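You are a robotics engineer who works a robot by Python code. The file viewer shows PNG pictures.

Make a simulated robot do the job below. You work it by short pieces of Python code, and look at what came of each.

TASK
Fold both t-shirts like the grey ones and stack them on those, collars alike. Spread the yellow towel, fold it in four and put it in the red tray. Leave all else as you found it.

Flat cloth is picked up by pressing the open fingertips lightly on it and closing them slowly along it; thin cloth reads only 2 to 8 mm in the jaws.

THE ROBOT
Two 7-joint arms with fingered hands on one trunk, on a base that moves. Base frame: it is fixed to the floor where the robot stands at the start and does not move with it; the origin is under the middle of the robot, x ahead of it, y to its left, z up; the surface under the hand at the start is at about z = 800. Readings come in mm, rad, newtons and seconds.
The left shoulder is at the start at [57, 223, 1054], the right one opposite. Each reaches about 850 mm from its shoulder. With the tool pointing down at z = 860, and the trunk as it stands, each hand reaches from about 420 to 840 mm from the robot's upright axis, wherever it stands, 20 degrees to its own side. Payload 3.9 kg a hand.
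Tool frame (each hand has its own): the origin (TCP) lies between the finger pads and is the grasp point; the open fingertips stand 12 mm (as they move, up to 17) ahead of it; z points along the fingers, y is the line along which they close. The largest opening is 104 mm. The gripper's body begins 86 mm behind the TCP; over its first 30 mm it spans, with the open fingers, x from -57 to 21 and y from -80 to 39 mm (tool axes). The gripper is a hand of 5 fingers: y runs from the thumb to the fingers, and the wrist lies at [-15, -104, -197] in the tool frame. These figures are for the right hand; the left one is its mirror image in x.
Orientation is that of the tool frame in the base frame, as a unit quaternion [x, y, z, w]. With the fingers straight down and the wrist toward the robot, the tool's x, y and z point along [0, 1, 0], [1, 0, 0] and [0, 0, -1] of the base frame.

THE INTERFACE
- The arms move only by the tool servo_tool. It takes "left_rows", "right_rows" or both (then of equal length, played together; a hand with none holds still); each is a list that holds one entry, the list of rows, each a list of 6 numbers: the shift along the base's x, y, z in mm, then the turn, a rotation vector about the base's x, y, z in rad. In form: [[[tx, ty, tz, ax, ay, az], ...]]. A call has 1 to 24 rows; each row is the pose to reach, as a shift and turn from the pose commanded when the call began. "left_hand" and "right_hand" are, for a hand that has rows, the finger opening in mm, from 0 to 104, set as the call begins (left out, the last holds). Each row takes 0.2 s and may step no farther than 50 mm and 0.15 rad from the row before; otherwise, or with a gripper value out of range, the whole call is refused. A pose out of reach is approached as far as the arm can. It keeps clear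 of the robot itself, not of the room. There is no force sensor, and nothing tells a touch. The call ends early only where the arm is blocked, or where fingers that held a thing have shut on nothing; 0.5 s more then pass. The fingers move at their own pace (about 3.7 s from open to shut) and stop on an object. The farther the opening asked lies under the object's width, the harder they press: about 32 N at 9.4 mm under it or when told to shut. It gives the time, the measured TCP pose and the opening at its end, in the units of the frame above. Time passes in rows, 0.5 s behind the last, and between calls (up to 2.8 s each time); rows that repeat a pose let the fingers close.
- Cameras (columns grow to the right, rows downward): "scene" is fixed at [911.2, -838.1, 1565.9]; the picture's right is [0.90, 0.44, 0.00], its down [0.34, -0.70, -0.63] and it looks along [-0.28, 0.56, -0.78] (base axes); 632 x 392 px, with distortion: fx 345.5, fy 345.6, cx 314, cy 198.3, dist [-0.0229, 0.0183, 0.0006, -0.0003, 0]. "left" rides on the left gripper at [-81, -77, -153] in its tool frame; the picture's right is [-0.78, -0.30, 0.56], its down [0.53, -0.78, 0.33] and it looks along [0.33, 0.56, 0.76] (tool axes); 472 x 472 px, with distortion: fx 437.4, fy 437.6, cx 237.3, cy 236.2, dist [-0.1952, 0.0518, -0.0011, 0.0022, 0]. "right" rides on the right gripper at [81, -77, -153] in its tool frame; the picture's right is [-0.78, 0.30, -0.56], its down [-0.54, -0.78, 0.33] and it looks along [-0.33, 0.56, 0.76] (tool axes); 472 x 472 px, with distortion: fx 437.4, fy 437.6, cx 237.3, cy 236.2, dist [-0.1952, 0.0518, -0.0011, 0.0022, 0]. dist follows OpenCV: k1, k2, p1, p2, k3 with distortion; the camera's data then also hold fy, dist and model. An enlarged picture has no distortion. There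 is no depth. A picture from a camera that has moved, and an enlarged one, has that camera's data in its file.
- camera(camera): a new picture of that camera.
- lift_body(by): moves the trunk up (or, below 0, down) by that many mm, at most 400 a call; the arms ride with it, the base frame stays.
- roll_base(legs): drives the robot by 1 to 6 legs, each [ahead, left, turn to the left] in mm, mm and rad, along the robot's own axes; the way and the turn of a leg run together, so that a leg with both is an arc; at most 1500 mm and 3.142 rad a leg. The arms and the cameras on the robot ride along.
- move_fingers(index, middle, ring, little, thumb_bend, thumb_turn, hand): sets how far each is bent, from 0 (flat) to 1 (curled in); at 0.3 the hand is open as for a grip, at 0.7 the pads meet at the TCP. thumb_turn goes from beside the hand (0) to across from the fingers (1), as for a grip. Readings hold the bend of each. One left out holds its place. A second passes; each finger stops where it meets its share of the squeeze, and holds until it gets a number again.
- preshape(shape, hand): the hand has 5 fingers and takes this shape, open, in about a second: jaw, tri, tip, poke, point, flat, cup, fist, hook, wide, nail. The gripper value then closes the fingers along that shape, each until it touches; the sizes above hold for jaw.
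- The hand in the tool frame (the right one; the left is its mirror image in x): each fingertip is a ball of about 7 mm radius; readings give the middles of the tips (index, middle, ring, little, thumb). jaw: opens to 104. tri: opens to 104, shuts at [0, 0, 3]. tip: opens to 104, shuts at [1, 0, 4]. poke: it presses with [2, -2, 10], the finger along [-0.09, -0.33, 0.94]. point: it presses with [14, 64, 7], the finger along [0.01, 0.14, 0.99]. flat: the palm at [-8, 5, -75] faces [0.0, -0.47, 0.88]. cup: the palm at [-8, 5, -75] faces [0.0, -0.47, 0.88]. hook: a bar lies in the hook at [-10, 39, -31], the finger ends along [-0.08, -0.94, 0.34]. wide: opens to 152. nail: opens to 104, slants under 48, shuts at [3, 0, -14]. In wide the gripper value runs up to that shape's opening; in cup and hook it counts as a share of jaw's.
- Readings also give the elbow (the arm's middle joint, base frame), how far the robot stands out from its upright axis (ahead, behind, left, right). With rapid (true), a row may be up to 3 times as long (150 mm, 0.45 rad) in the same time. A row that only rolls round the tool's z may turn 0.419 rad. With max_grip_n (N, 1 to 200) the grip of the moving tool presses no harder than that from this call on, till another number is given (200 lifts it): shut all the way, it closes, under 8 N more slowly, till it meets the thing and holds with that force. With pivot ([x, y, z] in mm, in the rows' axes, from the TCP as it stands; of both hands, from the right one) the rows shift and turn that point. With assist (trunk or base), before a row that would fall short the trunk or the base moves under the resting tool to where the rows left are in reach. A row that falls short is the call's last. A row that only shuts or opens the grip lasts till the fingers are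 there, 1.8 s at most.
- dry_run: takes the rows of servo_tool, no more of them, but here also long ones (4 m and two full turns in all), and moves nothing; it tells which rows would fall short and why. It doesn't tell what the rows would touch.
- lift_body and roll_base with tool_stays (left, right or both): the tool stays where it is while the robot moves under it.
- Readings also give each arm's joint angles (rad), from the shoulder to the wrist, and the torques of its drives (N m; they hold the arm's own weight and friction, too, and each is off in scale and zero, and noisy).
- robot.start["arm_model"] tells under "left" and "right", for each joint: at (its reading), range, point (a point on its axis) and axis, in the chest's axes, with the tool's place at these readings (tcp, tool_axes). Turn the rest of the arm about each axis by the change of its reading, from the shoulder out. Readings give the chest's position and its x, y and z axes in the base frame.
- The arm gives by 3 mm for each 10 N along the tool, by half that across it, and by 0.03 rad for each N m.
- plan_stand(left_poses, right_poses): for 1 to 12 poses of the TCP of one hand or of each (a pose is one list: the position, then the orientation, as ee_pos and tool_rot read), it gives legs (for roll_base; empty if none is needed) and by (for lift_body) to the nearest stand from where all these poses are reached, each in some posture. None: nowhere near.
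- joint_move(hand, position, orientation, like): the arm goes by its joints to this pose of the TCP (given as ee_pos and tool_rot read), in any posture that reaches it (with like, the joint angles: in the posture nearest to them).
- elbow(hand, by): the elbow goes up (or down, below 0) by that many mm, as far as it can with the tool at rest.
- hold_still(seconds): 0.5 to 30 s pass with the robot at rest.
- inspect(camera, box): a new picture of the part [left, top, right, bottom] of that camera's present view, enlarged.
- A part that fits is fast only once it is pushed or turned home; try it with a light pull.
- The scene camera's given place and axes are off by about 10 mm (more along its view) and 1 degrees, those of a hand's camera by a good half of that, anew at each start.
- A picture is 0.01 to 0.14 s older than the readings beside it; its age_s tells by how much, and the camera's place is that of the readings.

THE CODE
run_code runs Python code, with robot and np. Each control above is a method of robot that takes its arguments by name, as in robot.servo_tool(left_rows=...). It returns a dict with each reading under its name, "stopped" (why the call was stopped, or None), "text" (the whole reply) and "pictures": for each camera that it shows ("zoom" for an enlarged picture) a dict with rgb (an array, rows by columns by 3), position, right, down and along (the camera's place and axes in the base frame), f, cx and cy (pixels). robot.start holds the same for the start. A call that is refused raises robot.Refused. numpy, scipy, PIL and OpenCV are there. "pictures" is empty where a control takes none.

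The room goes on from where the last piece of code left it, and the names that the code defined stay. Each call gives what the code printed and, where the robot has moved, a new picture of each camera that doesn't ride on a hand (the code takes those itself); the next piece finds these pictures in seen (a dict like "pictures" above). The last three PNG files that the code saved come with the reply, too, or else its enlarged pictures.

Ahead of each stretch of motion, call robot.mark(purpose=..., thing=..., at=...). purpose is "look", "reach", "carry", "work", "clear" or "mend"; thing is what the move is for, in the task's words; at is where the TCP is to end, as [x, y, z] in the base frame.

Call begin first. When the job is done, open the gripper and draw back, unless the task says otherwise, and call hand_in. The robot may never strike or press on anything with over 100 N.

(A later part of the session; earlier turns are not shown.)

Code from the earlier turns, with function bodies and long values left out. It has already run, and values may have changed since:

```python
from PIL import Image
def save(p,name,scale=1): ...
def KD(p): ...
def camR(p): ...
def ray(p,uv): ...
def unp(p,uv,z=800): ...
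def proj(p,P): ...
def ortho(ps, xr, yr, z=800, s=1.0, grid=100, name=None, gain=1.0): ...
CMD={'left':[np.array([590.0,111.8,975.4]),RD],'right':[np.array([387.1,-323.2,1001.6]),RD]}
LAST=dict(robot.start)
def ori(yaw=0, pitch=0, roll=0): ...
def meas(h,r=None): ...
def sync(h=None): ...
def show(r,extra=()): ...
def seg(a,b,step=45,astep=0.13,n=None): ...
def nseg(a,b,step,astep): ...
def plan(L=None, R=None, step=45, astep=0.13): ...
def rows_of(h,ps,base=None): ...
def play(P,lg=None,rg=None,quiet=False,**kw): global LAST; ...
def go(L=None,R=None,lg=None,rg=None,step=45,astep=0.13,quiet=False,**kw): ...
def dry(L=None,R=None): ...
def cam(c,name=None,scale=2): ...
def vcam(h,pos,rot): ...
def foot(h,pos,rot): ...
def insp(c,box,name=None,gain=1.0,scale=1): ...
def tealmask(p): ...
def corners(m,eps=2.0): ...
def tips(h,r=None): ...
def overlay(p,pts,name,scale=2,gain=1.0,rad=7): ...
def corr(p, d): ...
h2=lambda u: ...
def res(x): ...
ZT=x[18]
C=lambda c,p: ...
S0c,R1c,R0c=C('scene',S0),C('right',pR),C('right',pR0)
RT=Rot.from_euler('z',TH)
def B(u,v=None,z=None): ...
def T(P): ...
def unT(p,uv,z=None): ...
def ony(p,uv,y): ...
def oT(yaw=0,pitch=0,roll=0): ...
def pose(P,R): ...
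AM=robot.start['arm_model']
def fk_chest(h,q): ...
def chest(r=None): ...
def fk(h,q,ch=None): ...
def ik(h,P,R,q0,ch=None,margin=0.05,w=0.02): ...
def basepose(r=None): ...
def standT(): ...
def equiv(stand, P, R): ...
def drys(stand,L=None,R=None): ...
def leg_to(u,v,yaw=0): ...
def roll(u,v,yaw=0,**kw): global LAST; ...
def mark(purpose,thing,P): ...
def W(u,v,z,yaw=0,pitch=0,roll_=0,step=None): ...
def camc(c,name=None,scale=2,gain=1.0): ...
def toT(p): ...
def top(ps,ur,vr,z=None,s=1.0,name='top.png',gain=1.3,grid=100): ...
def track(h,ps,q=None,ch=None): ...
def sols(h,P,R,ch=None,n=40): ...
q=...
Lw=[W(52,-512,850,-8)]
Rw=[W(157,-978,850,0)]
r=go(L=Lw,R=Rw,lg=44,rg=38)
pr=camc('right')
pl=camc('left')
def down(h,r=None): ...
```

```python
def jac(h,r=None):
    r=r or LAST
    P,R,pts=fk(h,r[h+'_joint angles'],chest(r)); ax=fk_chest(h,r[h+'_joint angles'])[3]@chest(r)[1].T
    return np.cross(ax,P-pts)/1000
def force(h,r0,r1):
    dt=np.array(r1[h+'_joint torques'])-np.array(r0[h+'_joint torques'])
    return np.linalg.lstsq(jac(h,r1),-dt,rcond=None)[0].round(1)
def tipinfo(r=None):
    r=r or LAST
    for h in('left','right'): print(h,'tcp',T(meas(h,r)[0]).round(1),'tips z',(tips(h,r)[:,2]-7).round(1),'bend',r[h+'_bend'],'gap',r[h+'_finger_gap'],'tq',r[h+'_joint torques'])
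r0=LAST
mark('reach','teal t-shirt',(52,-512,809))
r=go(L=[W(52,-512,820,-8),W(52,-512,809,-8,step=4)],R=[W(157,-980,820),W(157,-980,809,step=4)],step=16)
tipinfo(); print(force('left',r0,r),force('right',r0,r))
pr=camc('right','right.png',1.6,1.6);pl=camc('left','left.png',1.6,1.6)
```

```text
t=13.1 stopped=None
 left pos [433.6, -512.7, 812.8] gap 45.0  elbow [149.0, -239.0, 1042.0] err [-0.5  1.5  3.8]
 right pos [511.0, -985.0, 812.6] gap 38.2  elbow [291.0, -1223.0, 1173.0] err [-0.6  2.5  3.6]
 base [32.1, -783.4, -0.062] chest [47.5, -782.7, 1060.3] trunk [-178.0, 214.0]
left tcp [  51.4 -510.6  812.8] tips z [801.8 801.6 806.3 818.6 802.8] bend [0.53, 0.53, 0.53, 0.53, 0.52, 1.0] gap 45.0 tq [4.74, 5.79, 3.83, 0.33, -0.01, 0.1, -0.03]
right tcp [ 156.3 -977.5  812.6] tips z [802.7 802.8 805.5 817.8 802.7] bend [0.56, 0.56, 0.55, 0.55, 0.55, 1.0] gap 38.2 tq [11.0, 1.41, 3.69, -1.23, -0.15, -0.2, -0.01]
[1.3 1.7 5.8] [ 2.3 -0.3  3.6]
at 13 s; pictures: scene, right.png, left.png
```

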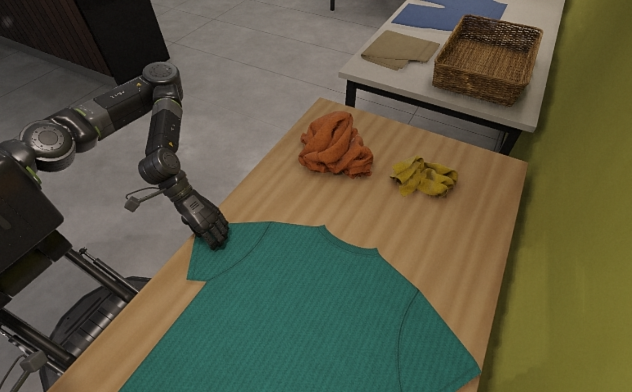

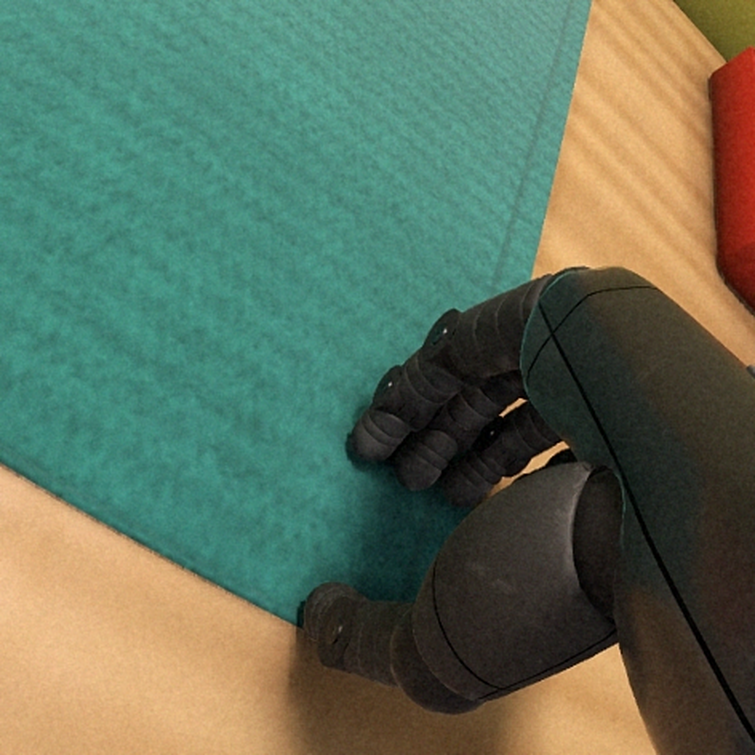

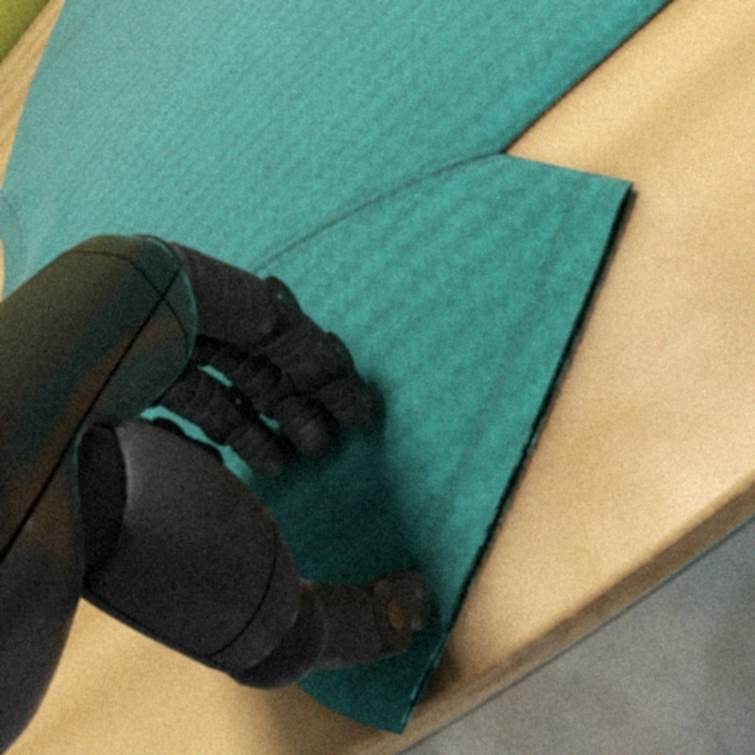

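```python
def gather(shift,n=8,hold=3,**kw):
    # shift: {hand: mm along the tool's y}
    P={}
    for h,s in shift.items():
        p_,R=CMD[h]; d=R.apply([0,1,0]); d[2]=0; d/=np.linalg.norm(d)
        P[h]=[(p_+d*s*min(1,(i+1)/n),R) for i in range(n+hold)]
    return play(P,lg=0 if 'left' in P else None,rg=0 if 'right' in P else None,**kw)
mark('work','teal t-shirt',(70,-514,809))
r=gather({'left':18,'right':15},n=7,hold=4)
tipinfo()
pr=camc('right','right.png',1.6,1.6);pl=camc('left','left.png',1.6,1.6)
```

```text
t=15.7 stopped=None
 left pos [450.8, -516.1, 813.1] gap 0.0  elbow [165.0, -242.0, 1029.0] err [-1.   1.6  4.1]
 right pos [525.7, -985.4, 814.2] gap 0.0  elbow [296.0, -1218.0, 1174.0] err [-0.8  3.   5.2]
 base [32.0, -783.4, -0.062] chest [46.9, -782.6, 1060.2] trunk [-178.0, 214.0]
left tcp [  68.8 -513.   813.1] tips z [801.7 802.9 804.6 817.6 803.2] bend [0.7, 0.71, 0.72, 0.72, 0.7, 1.0] gap 0.0 tq [4.52, 6.69, 3.33, -0.1, -0.22, 0.27, -0.03]
right tcp [ 171.  -977.1  814.2] tips z [802.8 802.6 805.9 819.3 802.5] bend [0.68, 0.71, 0.72, 0.72, 0.7, 1.0] gap 0.0 tq [10.77, 0.74, 2.77, -1.57, 0.0, -0.18, -0.1]
at 16 s; pictures: scene, right.png, left.png
```

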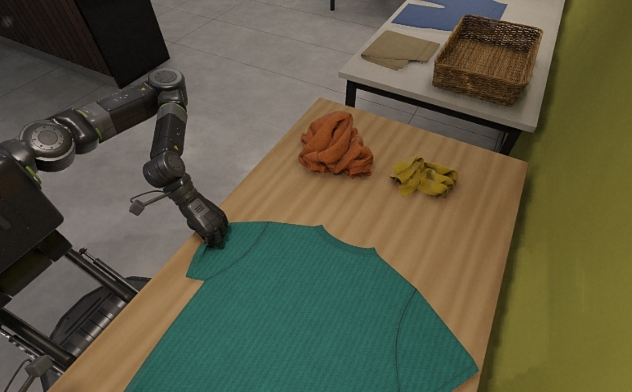

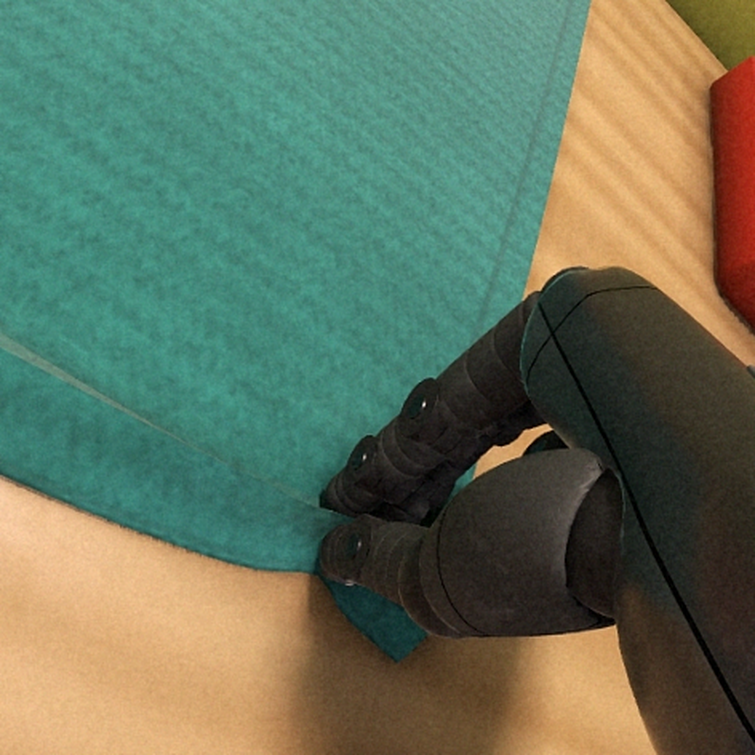

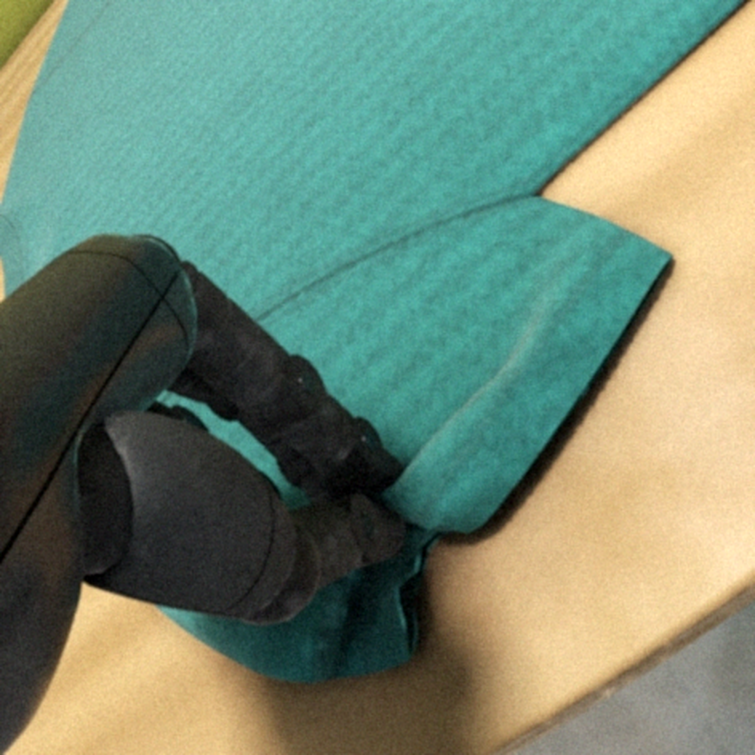

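```python
def scene(name=None):
    return camc('scene',name)
def blobT(p,maskf,eps=2.0,z=None):
    for c in corners(maskf(p),eps): print([tuple(int(t) for t in b[:2].round()) for b in unT(p,c,ZT+3 if z is None else z)])
blobT(S0c,tealmask); blobT(scene(),tealmask)
def arcW(u0,u1,v0,v1,h,phis,z0=813,z1=822,yaw=(0,0),pitch=(0,0),rol=(0,0)):
    out=[]
    for ph in phis:
        t=ph/180; c=(1-np.cos(np.radians(ph)))/2
        out.append(W(u0+(u1-u0)*c,v0+(v1-v0)*c,z0+(z1-z0)*t+h*np.sin(np.radians(ph)),yaw[0]+(yaw[1]-yaw[0])*t,pitch[0]+(pitch[1]-pitch[0])*t,rol[0]+(rol[1]-rol[0])*t))
    return out
aL=lambda ph:arcW(70,376,-514,-512,115,ph,yaw=(-8,4),pitch=(0,-8))
aR=lambda ph:arcW(172,270,-980,-982,42,ph,pitch=(0,-15))
mark('work','teal t-shirt',(376,-512,822))
ph=np.arange(10,91,10)
r=go(L=aL(ph),R=aR(ph))
tipinfo()
pr=camc('right','right.png',1.6,1.6);pl=camc('left','left.png',1.6,1.6)
insp('scene',[100,170,400,391],'z1.png',1.3,2);
```

```text
[(126, -871), (716, -548), (752, -487), (731, -467), (601, -386), (498, -346), (452, -318), (385, -340), (339, -337), (297, -319), (265, -340), (174, -370), (-9, -481), (76, -616), (116, -600), (126, -604)]
[(137, -865), (709, -552), (745, -484), (593, -384), (484, -344), (447, -320), (375, -342), (335, -339), (292, -322), (94, -414), (62, -435), (86, -492), (85, -507), (65, -524), (46, -521), (42, -537), (72, -612), (110, -601), (122, -606), (124, -744)]
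t=18.8 stopped=None
 left pos [604.2, -523.4, 933.2] gap 0.0  elbow [311.0, -314.0, 1012.0] err [-0.6  1.8  0.7]
 right pos [575.0, -992.3, 859.6] gap 0.0  elbow [300.0, -1206.0, 1186.0] err [-0.4 -0.1  0.1]
 base [32.1, -783.4, -0.062] chest [50.4, -782.7, 1059.2] trunk [-178.0, 214.0]
left tcp [ 222.3 -511.3  933.2] tips z [922.5 922.2 926.4 937.5 924.3] bend [0.69, 0.71, 0.72, 0.72, 0.71, 1.0] gap 0.0 tq [13.4, 3.13, 7.03, 0.52, -0.46, 0.63, -0.06]
right tcp [ 220.6 -981.1  859.6] tips z [846.8 847.5 851.3 864.3 850.1] bend [0.67, 0.71, 0.72, 0.72, 0.7, 1.0] gap 0.0 tq [14.71, 0.43, 5.37, -3.08, -0.47, 0.12, -0.09]
at 20 s; pictures: scene, right.png, left.png, z1.png
```

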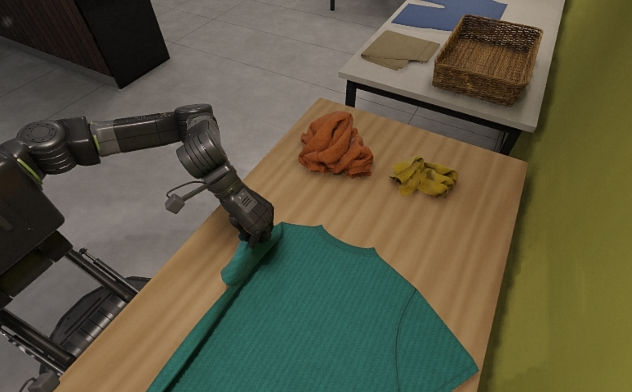

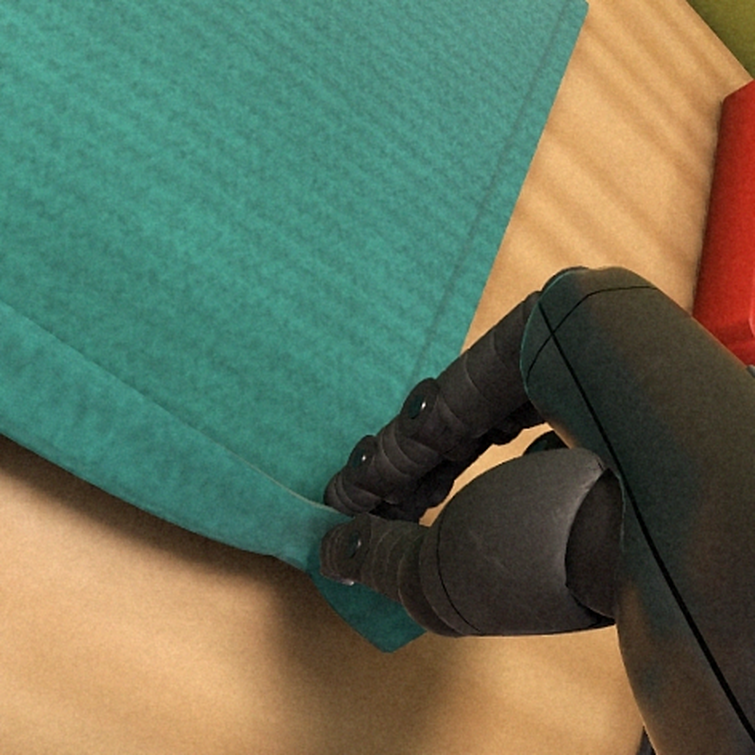

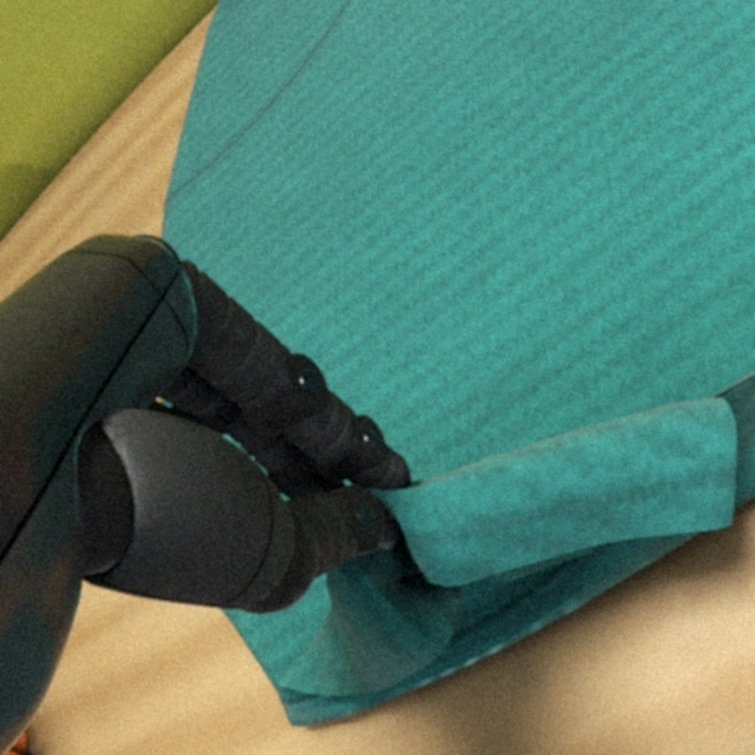

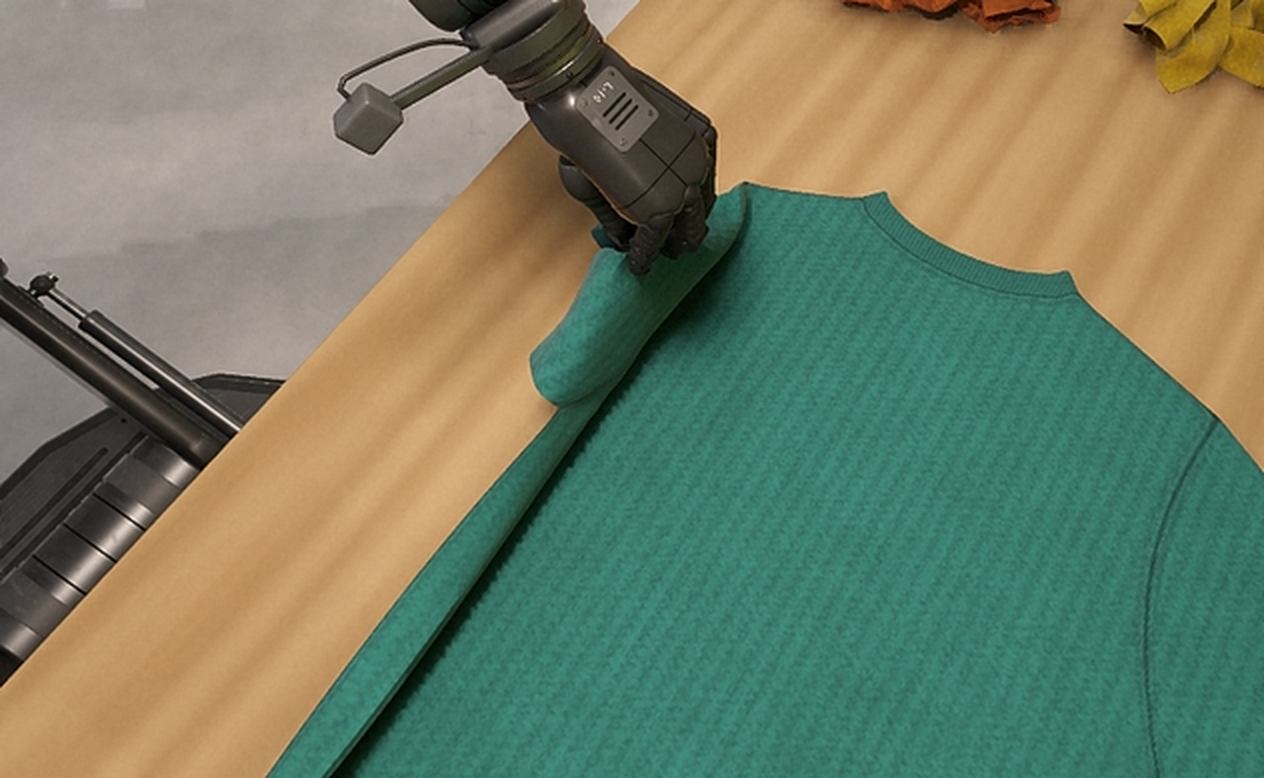

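```python
for u0 in(-230,-200):
  for pt in(-30,-45,-60):
    drys((u0,-805,0),L=[((222,-512,933),oT(-2,-4)),((300,-512,915),oT(0,pt*.6)),((376,-512,835),oT(4,pt))],R=[((221,-981,860),oT(0,-7)),((250,-981,855),oT(0,pt*.6)),((272,-982,835),oT(0,pt))])
print(LAST['stands out'])
```

```text
(-230, -805, 0) every row is in reach
(-230, -805, 0) every row is in reach
(-230, -805, 0) left hand would fall short: row 3 (row 3: the arm is stretched; short by 31.0 mm and 0.122 rad; the last pose is in reach with the trunk moved by -100.0 mm; with assist the robot looks for a place from which the rows are in reach) | right hand would fall short: row 3 (row 3: joint 1, 2 at its end (1 is at the shoulder); short by 17.0 mm and 0.244 rad; another posture of the arm reaches the last pose; with assist the robot looks for a place from which the rows are in reach)
(-200, -805, 0) every row is in reach
(-200, -805, 0) every row is in reach
(-200, -805, 0) left hand would fall short: row 3 (row 3: the arm is stretched; short by 9.0 mm and 0.035 rad; the last pose is in reach with the trunk moved by -50.0 mm; with assist the robot looks for a place from which the rows are in reach) | right hand would fall short: row 3 (row 3: joint 1, 2 at its end (1 is at the shoulder); short by 10.0 mm and 0.14 rad; another posture of the arm reaches the last pose; with assist the robot looks for a place from which the rows are in reach)
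[610.0, 420.0, 560.0, 480.0]
at 20 s; pictures: scene
```

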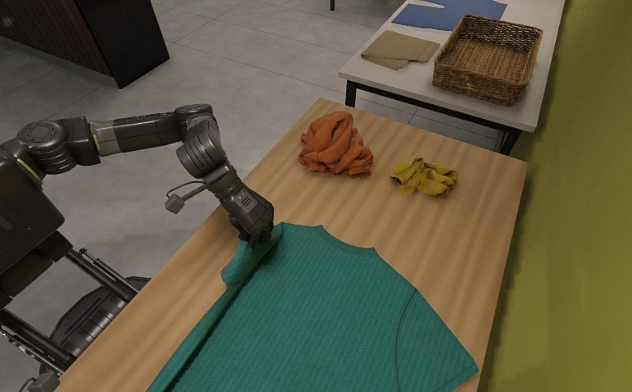

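```python
keep={h:list(CMD[h]) for h in CMD}
t0=LAST['time']
r=roll(-200,-805,0,tool_stays='both'); print(r['text'][:300])
print({h:(CMD[h][0]-keep[h][0]).round(1) for h in CMD})
if not r['stopped']:
    aL=lambda ph:arcW(70,376,-514,-512,115,ph,z1=828,yaw=(-8,4),pitch=(37,-45))
    aR=lambda ph:arcW(172,272,-980,-982,42,ph,z1=828,pitch=(30,-45))
    ph=np.arange(100,171,10)
    r=go(L=aL(ph),R=aR(ph))
    tipinfo()
pr=camc('right','right.png',1.6,1.6);pl=camc('left','left.png',1.6,1.6)
insp('scene',[100,170,400,391],'z1.png',1.3,2);
```

```text
t=23.2 stopped=None
 left pos [603.7, -522.7, 933.7] gap 0.0  elbow [355.0, -267.0, 1029.0] err [0. 0. 0.]
 right pos [574.6, -991.2, 859.9] gap 0.0  elbow [383.0, -1252.0, 1199.0] err [0. 0. 0.]
 base [161.6, -785.9, -0.056] chest [182.1, -790.4, 1059.4] trunk [-177.0, 214.0]
stand (array([-204.2, -799.2]), np.float64(0.14))
time: 23.2
left_ee_pos: [603.7, -522.7, 933.7]
left_tool_rot: [0.737, 0.675, -0.024, -0.026]
left_finger_gap: 0.0
left_shape: jaw
left_bend: [0.69, 0.71, 0.72, 0.72, 0.71, 1.0]
left_fingertips: [[-7.4, 2.5, 3.5], [10.6, 0.9, 4.0], [26.5, -0.2, -0.2], [42.7, 1.2, -11.4], [1.4, -6.6, 2.4]]
left_joint 
{'left': array([-1.1,  2.5,  1.2]), 'right': array([-0.8,  1. ,  0.4])}
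t=25.5 stopped=None
 left pos [754.7, -533.0, 847.4] gap 0.0  elbow [521.0, -420.0, 1006.0] err [-0.5 -0.   0.3]
 right pos [625.3, -996.1, 834.7] gap 0.0  elbow [457.0, -1198.0, 1165.0] err [-0.2  0.1  0.2]
 base [161.5, -785.9, -0.056] chest [183.6, -790.7, 1059.4] trunk [-177.0, 214.0]
left tcp [ 373.1 -512.1  847.4] tips z [834.7 836.  840.7 848.2 841.5] bend [0.69, 0.71, 0.72, 0.72, 0.71, 1.0] gap 0.0 tq [17.75, 2.03, 5.14, 1.62, -0.14, 0.16, -0.03]
right tcp [ 271.  -981.9  834.7] tips z [820.4 822.3 826.6 835.  831. ] bend [0.67, 0.71, 0.72, 0.72, 0.7, 1.0] gap 0.0 tq [15.55, 0.06, 5.01, -3.21, -0.02, -0.12, -0.06]
at 27 s; pictures: scene, right.png, left.png, z1.png
```

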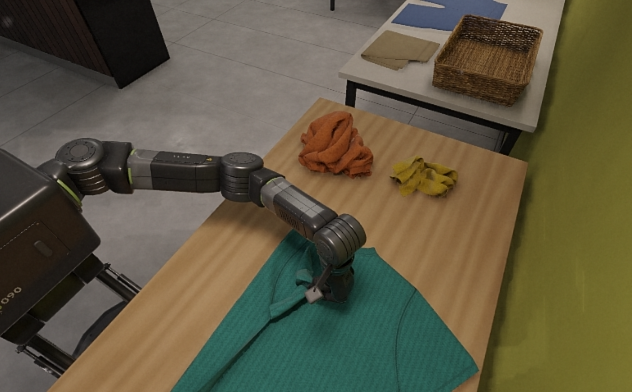

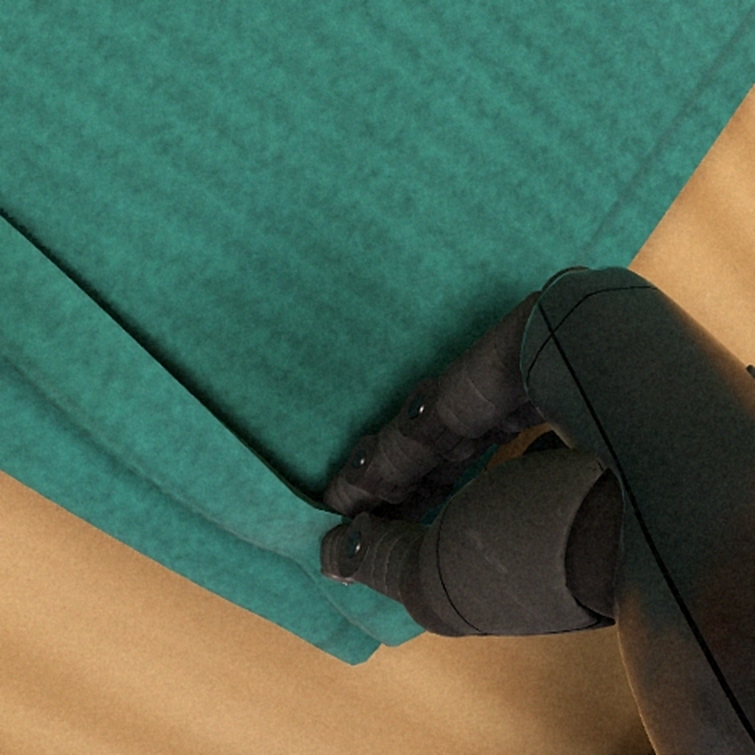

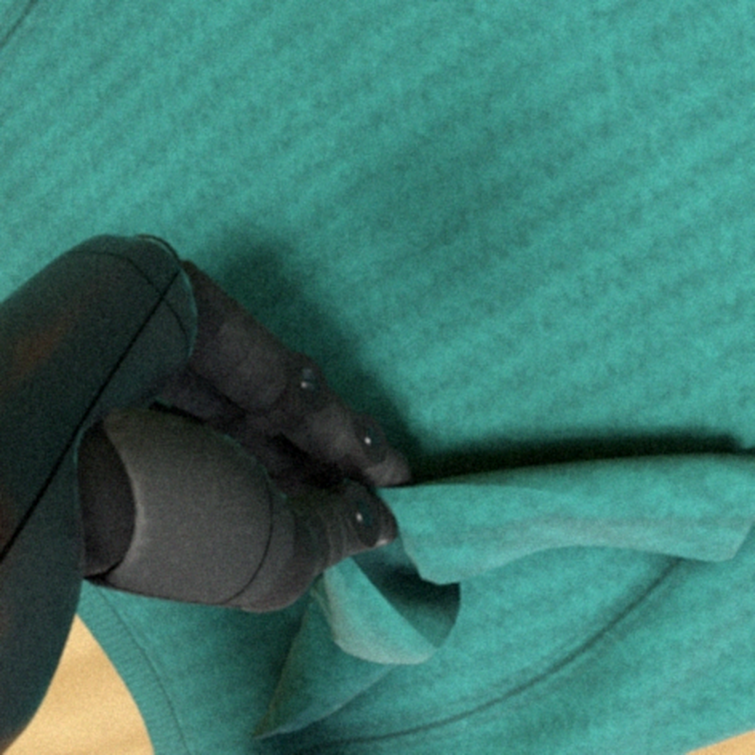

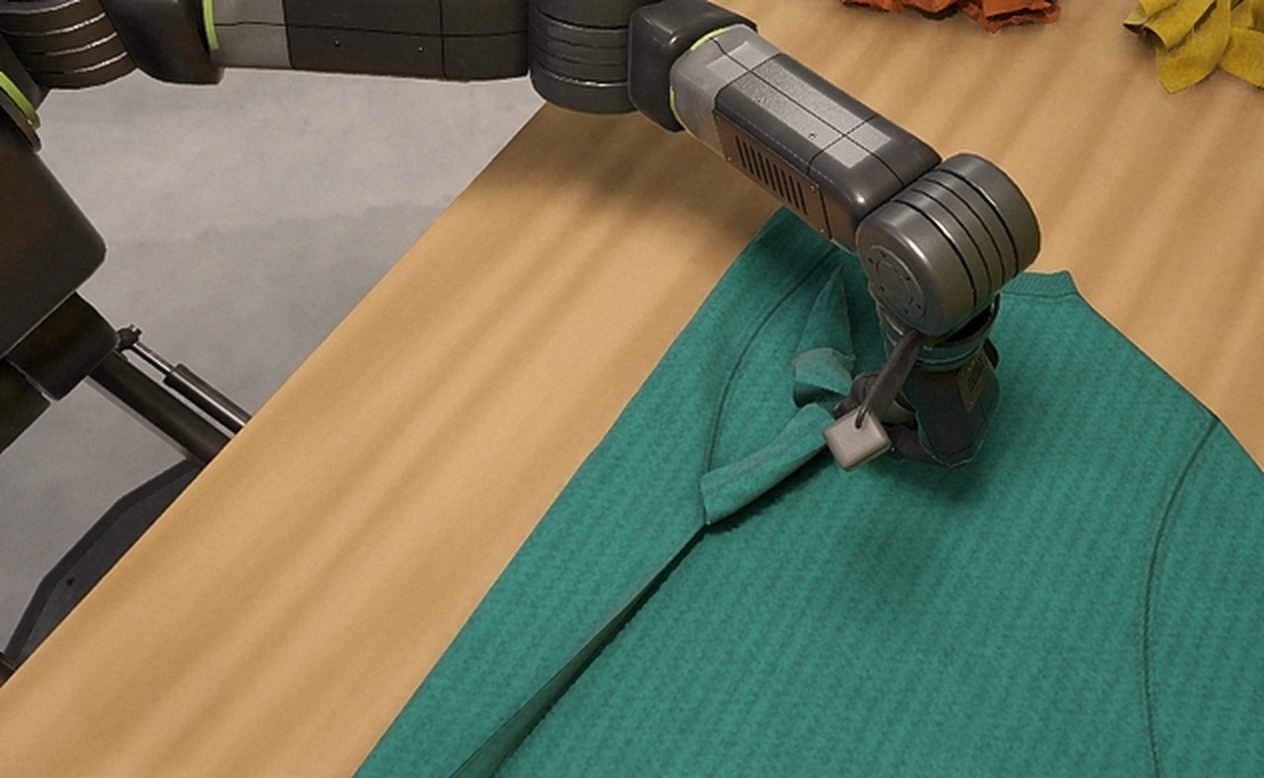

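```python
sc=scene()
top([pr,sc],(100,800),(-1100,-250),s=1.4,grid=50)
blobT(sc,tealmask,1.5); blobT(pr,tealmask,2)
print(unT(pr,np.array([(0,470),(355,663)])/1.6,805).round())
```

```text
[(218, -821), (709, -552), (745, -486), (727, -467), (593, -384), (454, -330), (444, -319), (410, -337), (404, -357), (412, -379), (408, -401), (377, -427), (378, -436), (403, -425), (413, -411), (414, -395), (424, -399), (433, -425), (429, -456), (433, -469), (441, -470), (436, -487), (425, -490), (394, -466), (421, -498), (390, -504), (371, -528), (360, -523), (361, -533), (332, -584), (331, -574), (355, -519), (347, -510), (350, -461), (360, -449), (359, -425), (341, -418), (333, -403), (323, -401), (302, -378), (229, -371), (222, -439)]
[(327, -822), (281, -853), (280, -859), (280, -854), (215, -891), (214, -951), (213, -1025), (217, -1029), (226, -1030), (228, -1036), (236, -1040), (238, -1039), (242, -1026), (242, -1010), (238, -1004), (238, -997), (248, -988), (258, -989), (257, -981), (258, -970), (279, -860), (280, -861), (263, -967), (264, -974), (267, -976), (270, -975), (277, -976), (282, -975), (303, -978), (315, -984), (316, -982), (320, -984), (323, -983), (324, -985), (329, -988), (330, -986), (332, -989), (332, -987), (334, -986), (334, -989), (337, -989), (336, -991), (340, -989), (339, -992), (353, -996), (354, -999), (352, -999), (355, -1000), (357, -1003), (356, -1000), (359, -1000), (359, -1002), (361, -1001), (363, -1005), (362, -1004), (360, -1005), (362, -1005), (364, -1012), (366, -1011), (379, -1028), (378, -1019), (380, -1018), (459, -1018), (480, -1000)]
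[(367, -1017), (364, -1017), (366, -1019), (362, -1022), (365, -1024), (366, -1022), (367, -1025), (363, -1025), (362, -1029), (364, -1035), (367, -1035), (367, -1041), (369, -1041), (368, -1043), (370, -1047), (366, -1049), (369, -1049), (368, -1052), (370, -1052), (369, -1056), (371, -1053), (370, -1051), (372, -1053), (375, -1050), (374, -1047), (376, -1046), (376, -1040), (378, -1035), (378, -1030), (379, -1029), (376, -1026), (374, -1026)]
[[  216.  -892.   805.]
 [  215. -1025.   805.]]
at 28 s; pictures: top.png
```

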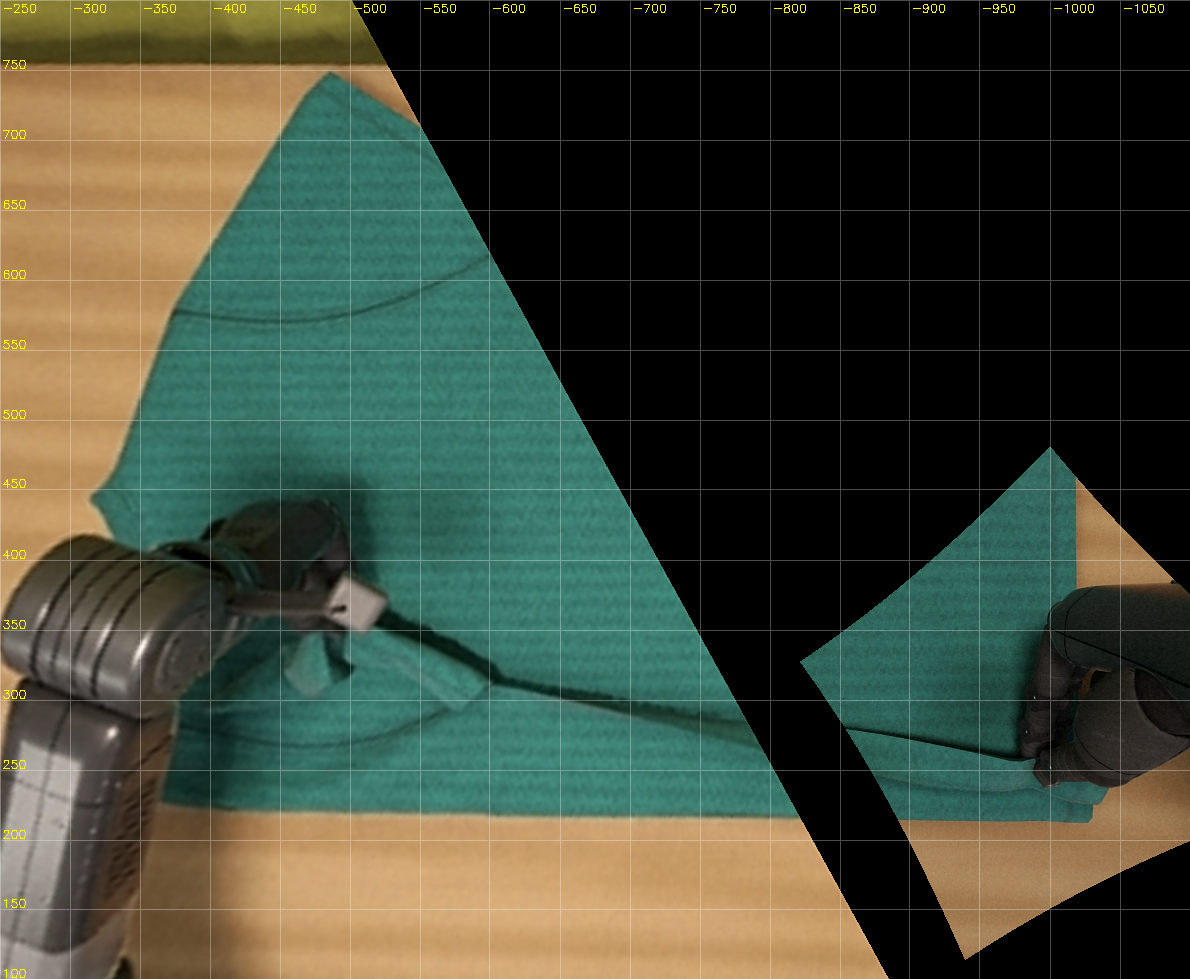

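```python
r=go(L=[W(394,-512,832,4,-45)],R=[W(297,-982,829,0,-45)],step=10,quiet=True)
mark('clear','teal t-shirt',(390,-512,828))
r=go(L=[W(388,-512,838,4,-35),W(388,-512,828,0,0)],R=[W(291,-982,836,0,-35),W(291,-982,828,0,0)],lg=44,rg=38,astep=0.09)
tipinfo()
pr=camc('right','right.png',1.6,1.6);pl=camc('left','left.png',1.6,1.6)
insp('scene',[100,170,400,391],'z1.png',1.3,2);
```

```text
t=32.0 stopped=None
 left pos [769.4, -534.0, 827.6] gap 44.3  elbow [433.0, -324.0, 973.0] err [-0.1 -0.2 -0.4]
 right pos [641.7, -997.9, 828.7] gap 38.2  elbow [410.0, -1258.0, 1144.0] err [-3.5 -0.6  0.7]
 base [161.5, -785.9, -0.056] chest [182.6, -790.7, 1059.9] trunk [-177.0, 214.0]
left tcp [ 387.9 -512.2  827.6] tips z [816.5 816.1 820.9 833.3 817.5] bend [0.53, 0.53, 0.53, 0.54, 0.53, 1.0] gap 44.3 tq [13.79, 3.46, 7.45, 0.74, -0.51, 0.74, 0.03]
right tcp [ 287.5 -982.8  828.7] tips z [818.  817.5 821.6 834.6 818. ] bend [0.55, 0.55, 0.56, 0.55, 0.56, 1.0] gap 38.2 tq [12.09, 1.29, 5.4, -2.04, -0.48, -0.12, -0.08]
at 32 s; pictures: scene, right.png, left.png, z1.png
```

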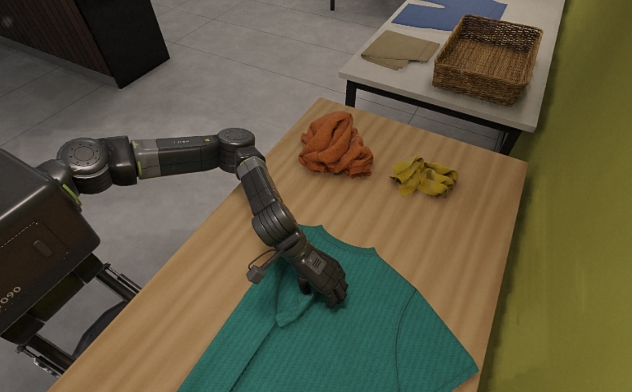

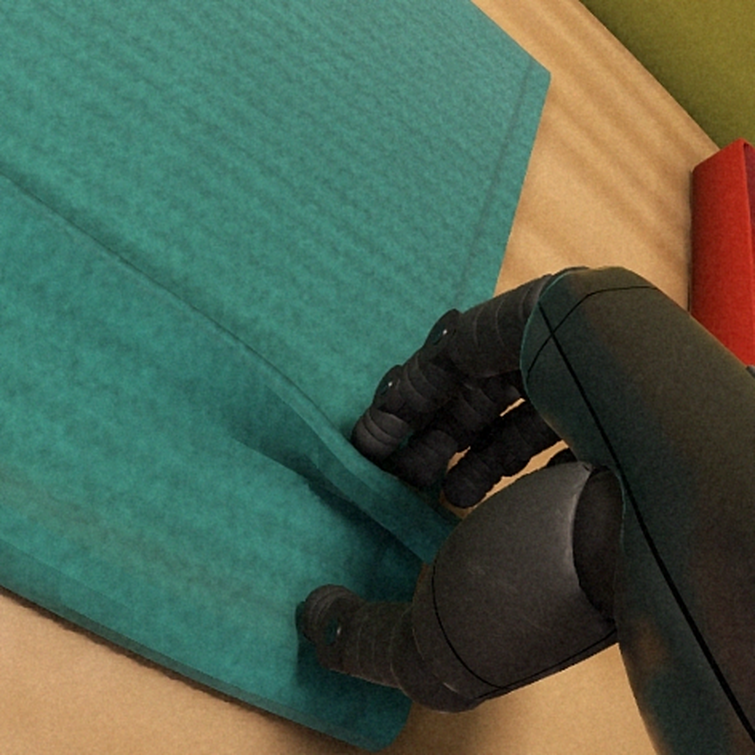

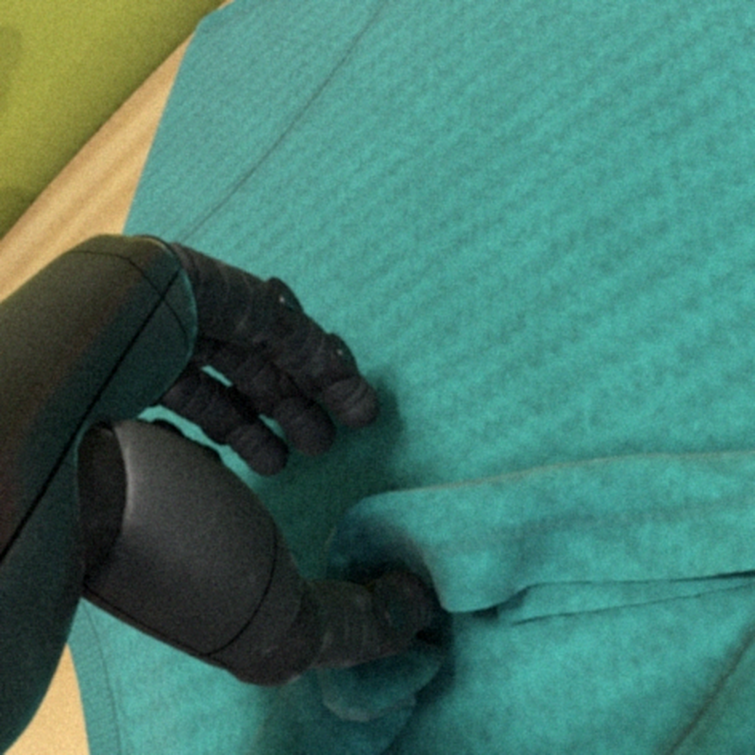

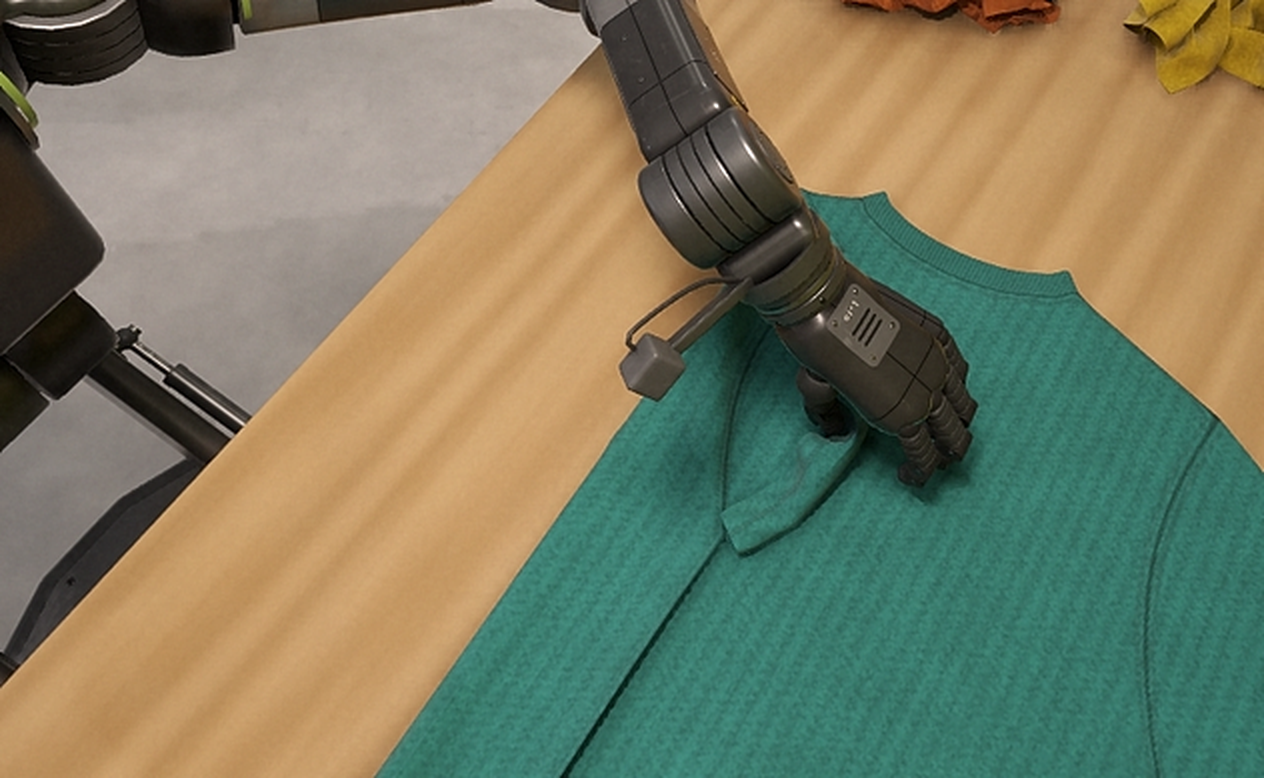

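```python
mark('work','teal t-shirt',(470,-530,828))
r=go(L=[W(468,-530,827,-5),W(520,-530,870,-10,step=25)],R=[W(375,-982,836),W(470,-982,870,step=25)],step=14)
pr=camc('right','right.png',1.6,1.6);pl=camc('left','left.png',1.6,1.6)
insp('scene',[100,170,400,391],'z1.png',1.3,2);
```

```text
t=35.6 stopped=None
 left pos [900.0, -560.5, 869.8] gap 44.3  elbow [520.0, -421.0, 1003.0] err [-0.3 -1.  -0.2]
 right pos [820.6, -1008.3, 871.0] gap 38.2  elbow [472.0, -1197.0, 1122.0] err [-3.3 -0.5  1. ]
 base [161.5, -785.9, -0.056] chest [184.2, -790.9, 1059.6] trunk [-177.0, 214.0]
at 36 s; pictures: scene, right.png, left.png, z1.png
```

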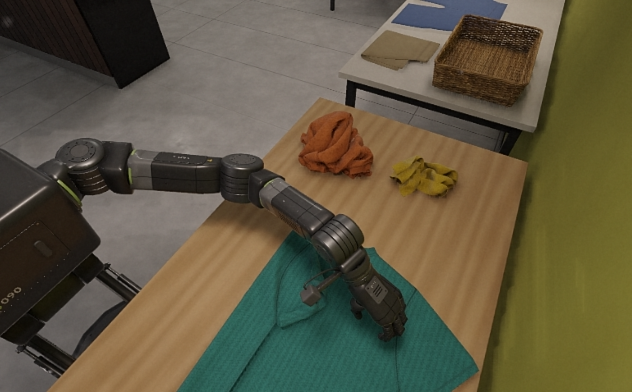

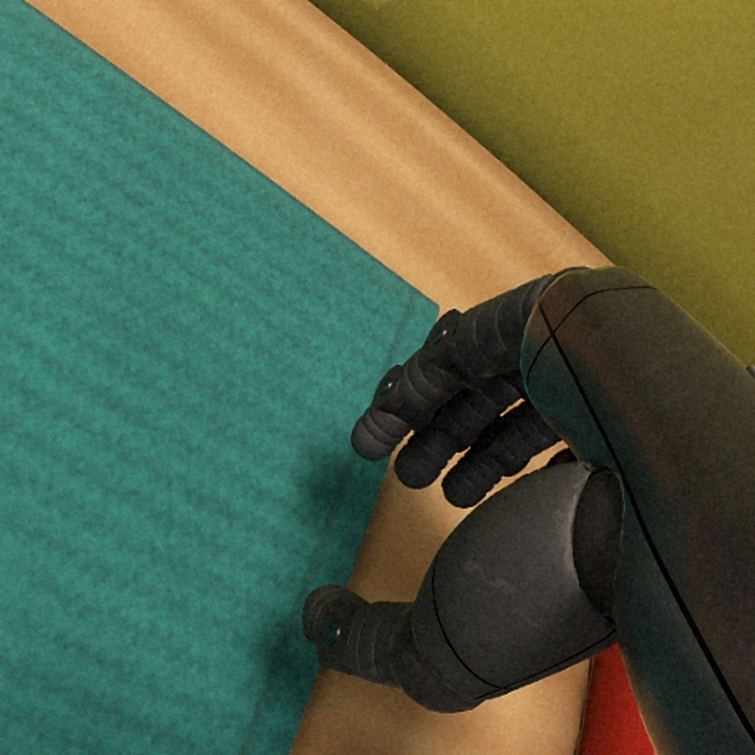

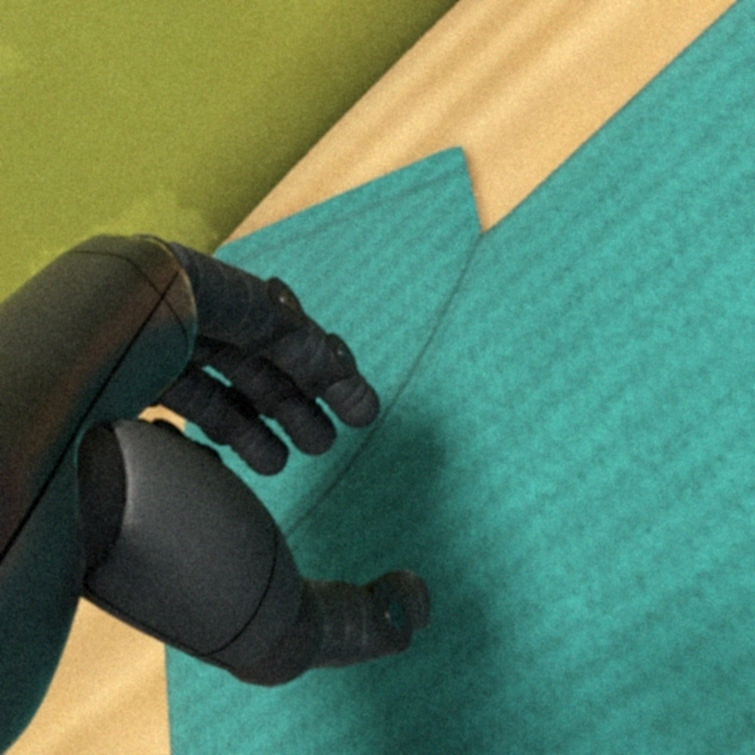

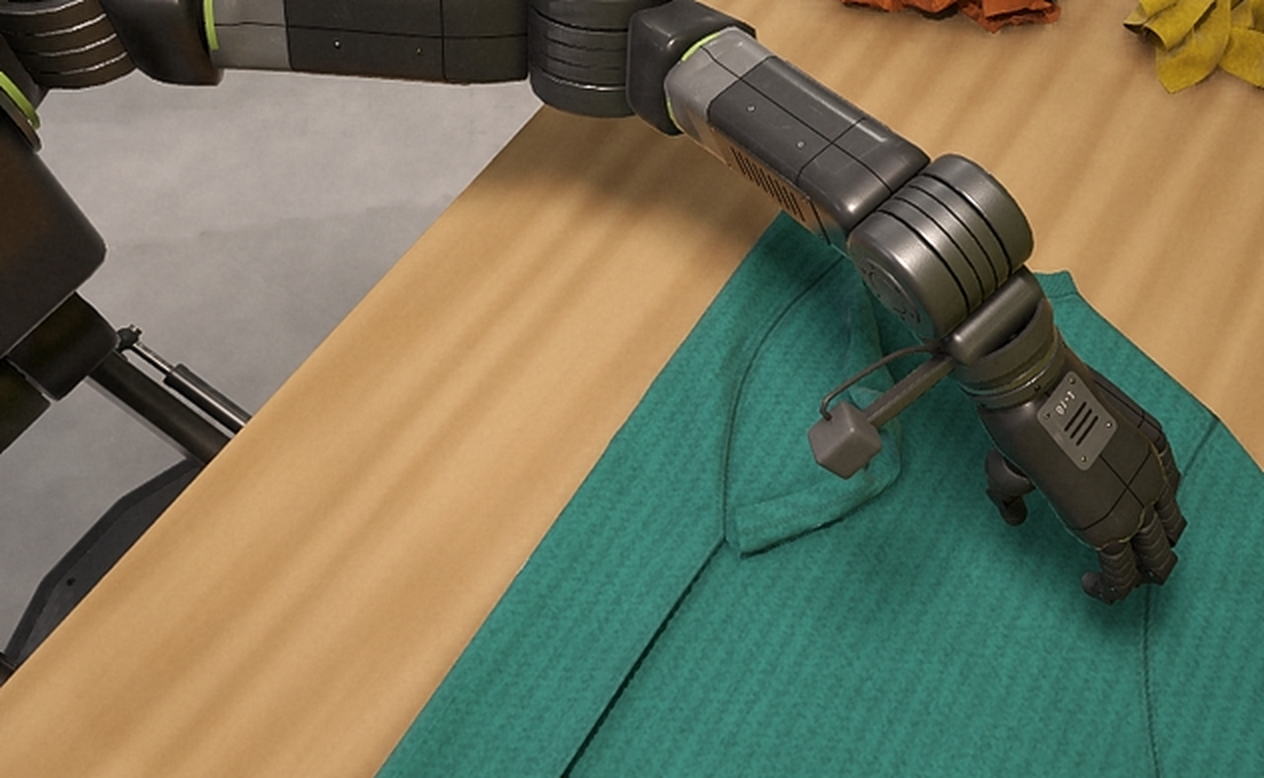

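```python
sc=scene()
insp('scene',[265,265,345,335],'z1.png',1.5,2)
top([pr,pl,sc],(150,800),(-1100,-250),s=1.4,grid=50)
print(unT(pl,np.array([(460,147),(483,234),(735,0)])/1.6,803).round(),unT(pr,np.array([(438,305),(25,0)])/1.6,803).round())
for st in((-135,-760,-13),(-120,-760,-13),(-130,-770,-16)):
    drys(st,L=[((697,-505,850),oT(-25)),((697,-505,809),oT(-25))],R=[((588,-980,850),oT(0)),((588,-980,809),oT(0))])
```

```text
[[ 666. -621.  803.]
 [ 618. -601.  803.]
 [ 618. -739.  803.]] [[  615. -1015.   803.]
 [  616.  -786.   803.]]
(-135, -760, -13) left hand would fall short: row 1, 2 (row 1: the arm is stretched; short by 25.0 mm and 0.0 rad; the last pose is in reach with the trunk moved by -50.0 mm; with assist the robot looks for a place from which the rows are in reach) | right hand would fall short: row 1, 2 (row 1: joint 1, 2 at its end (1 is at the shoulder); short by 154.0 mm and 0.227 rad; another posture of the arm reaches the last pose; with assist the robot looks for a place from which the rows are in reach)
(-120, -760, -13) right hand would fall short: row 1, 2 (row 1: joint 1, 2 at its end (1 is at the shoulder); short by 143.0 mm and 0.227 rad; another posture of the arm reaches the last pose; with assist the robot looks for a place from which the rows are in reach)
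(-130, -770, -16) left hand would fall short: row 1, 2 (row 1: the arm is stretched; short by 3.0 mm and 0.0 rad; the last pose is in reach with the trunk moved by -150.0 mm; with assist the robot looks for a place from which the rows are in reach) | right hand would fall short: row 1, 2 (row 1: joint 1, 2 at its end (1 is at the shoulder); short by 193.0 mm and 0.279 rad; another posture of the arm reaches the last pose; with assist the robot looks for a place from which the rows are in reach)
at 36 s; pictures: scene, z1.png, top.png
```

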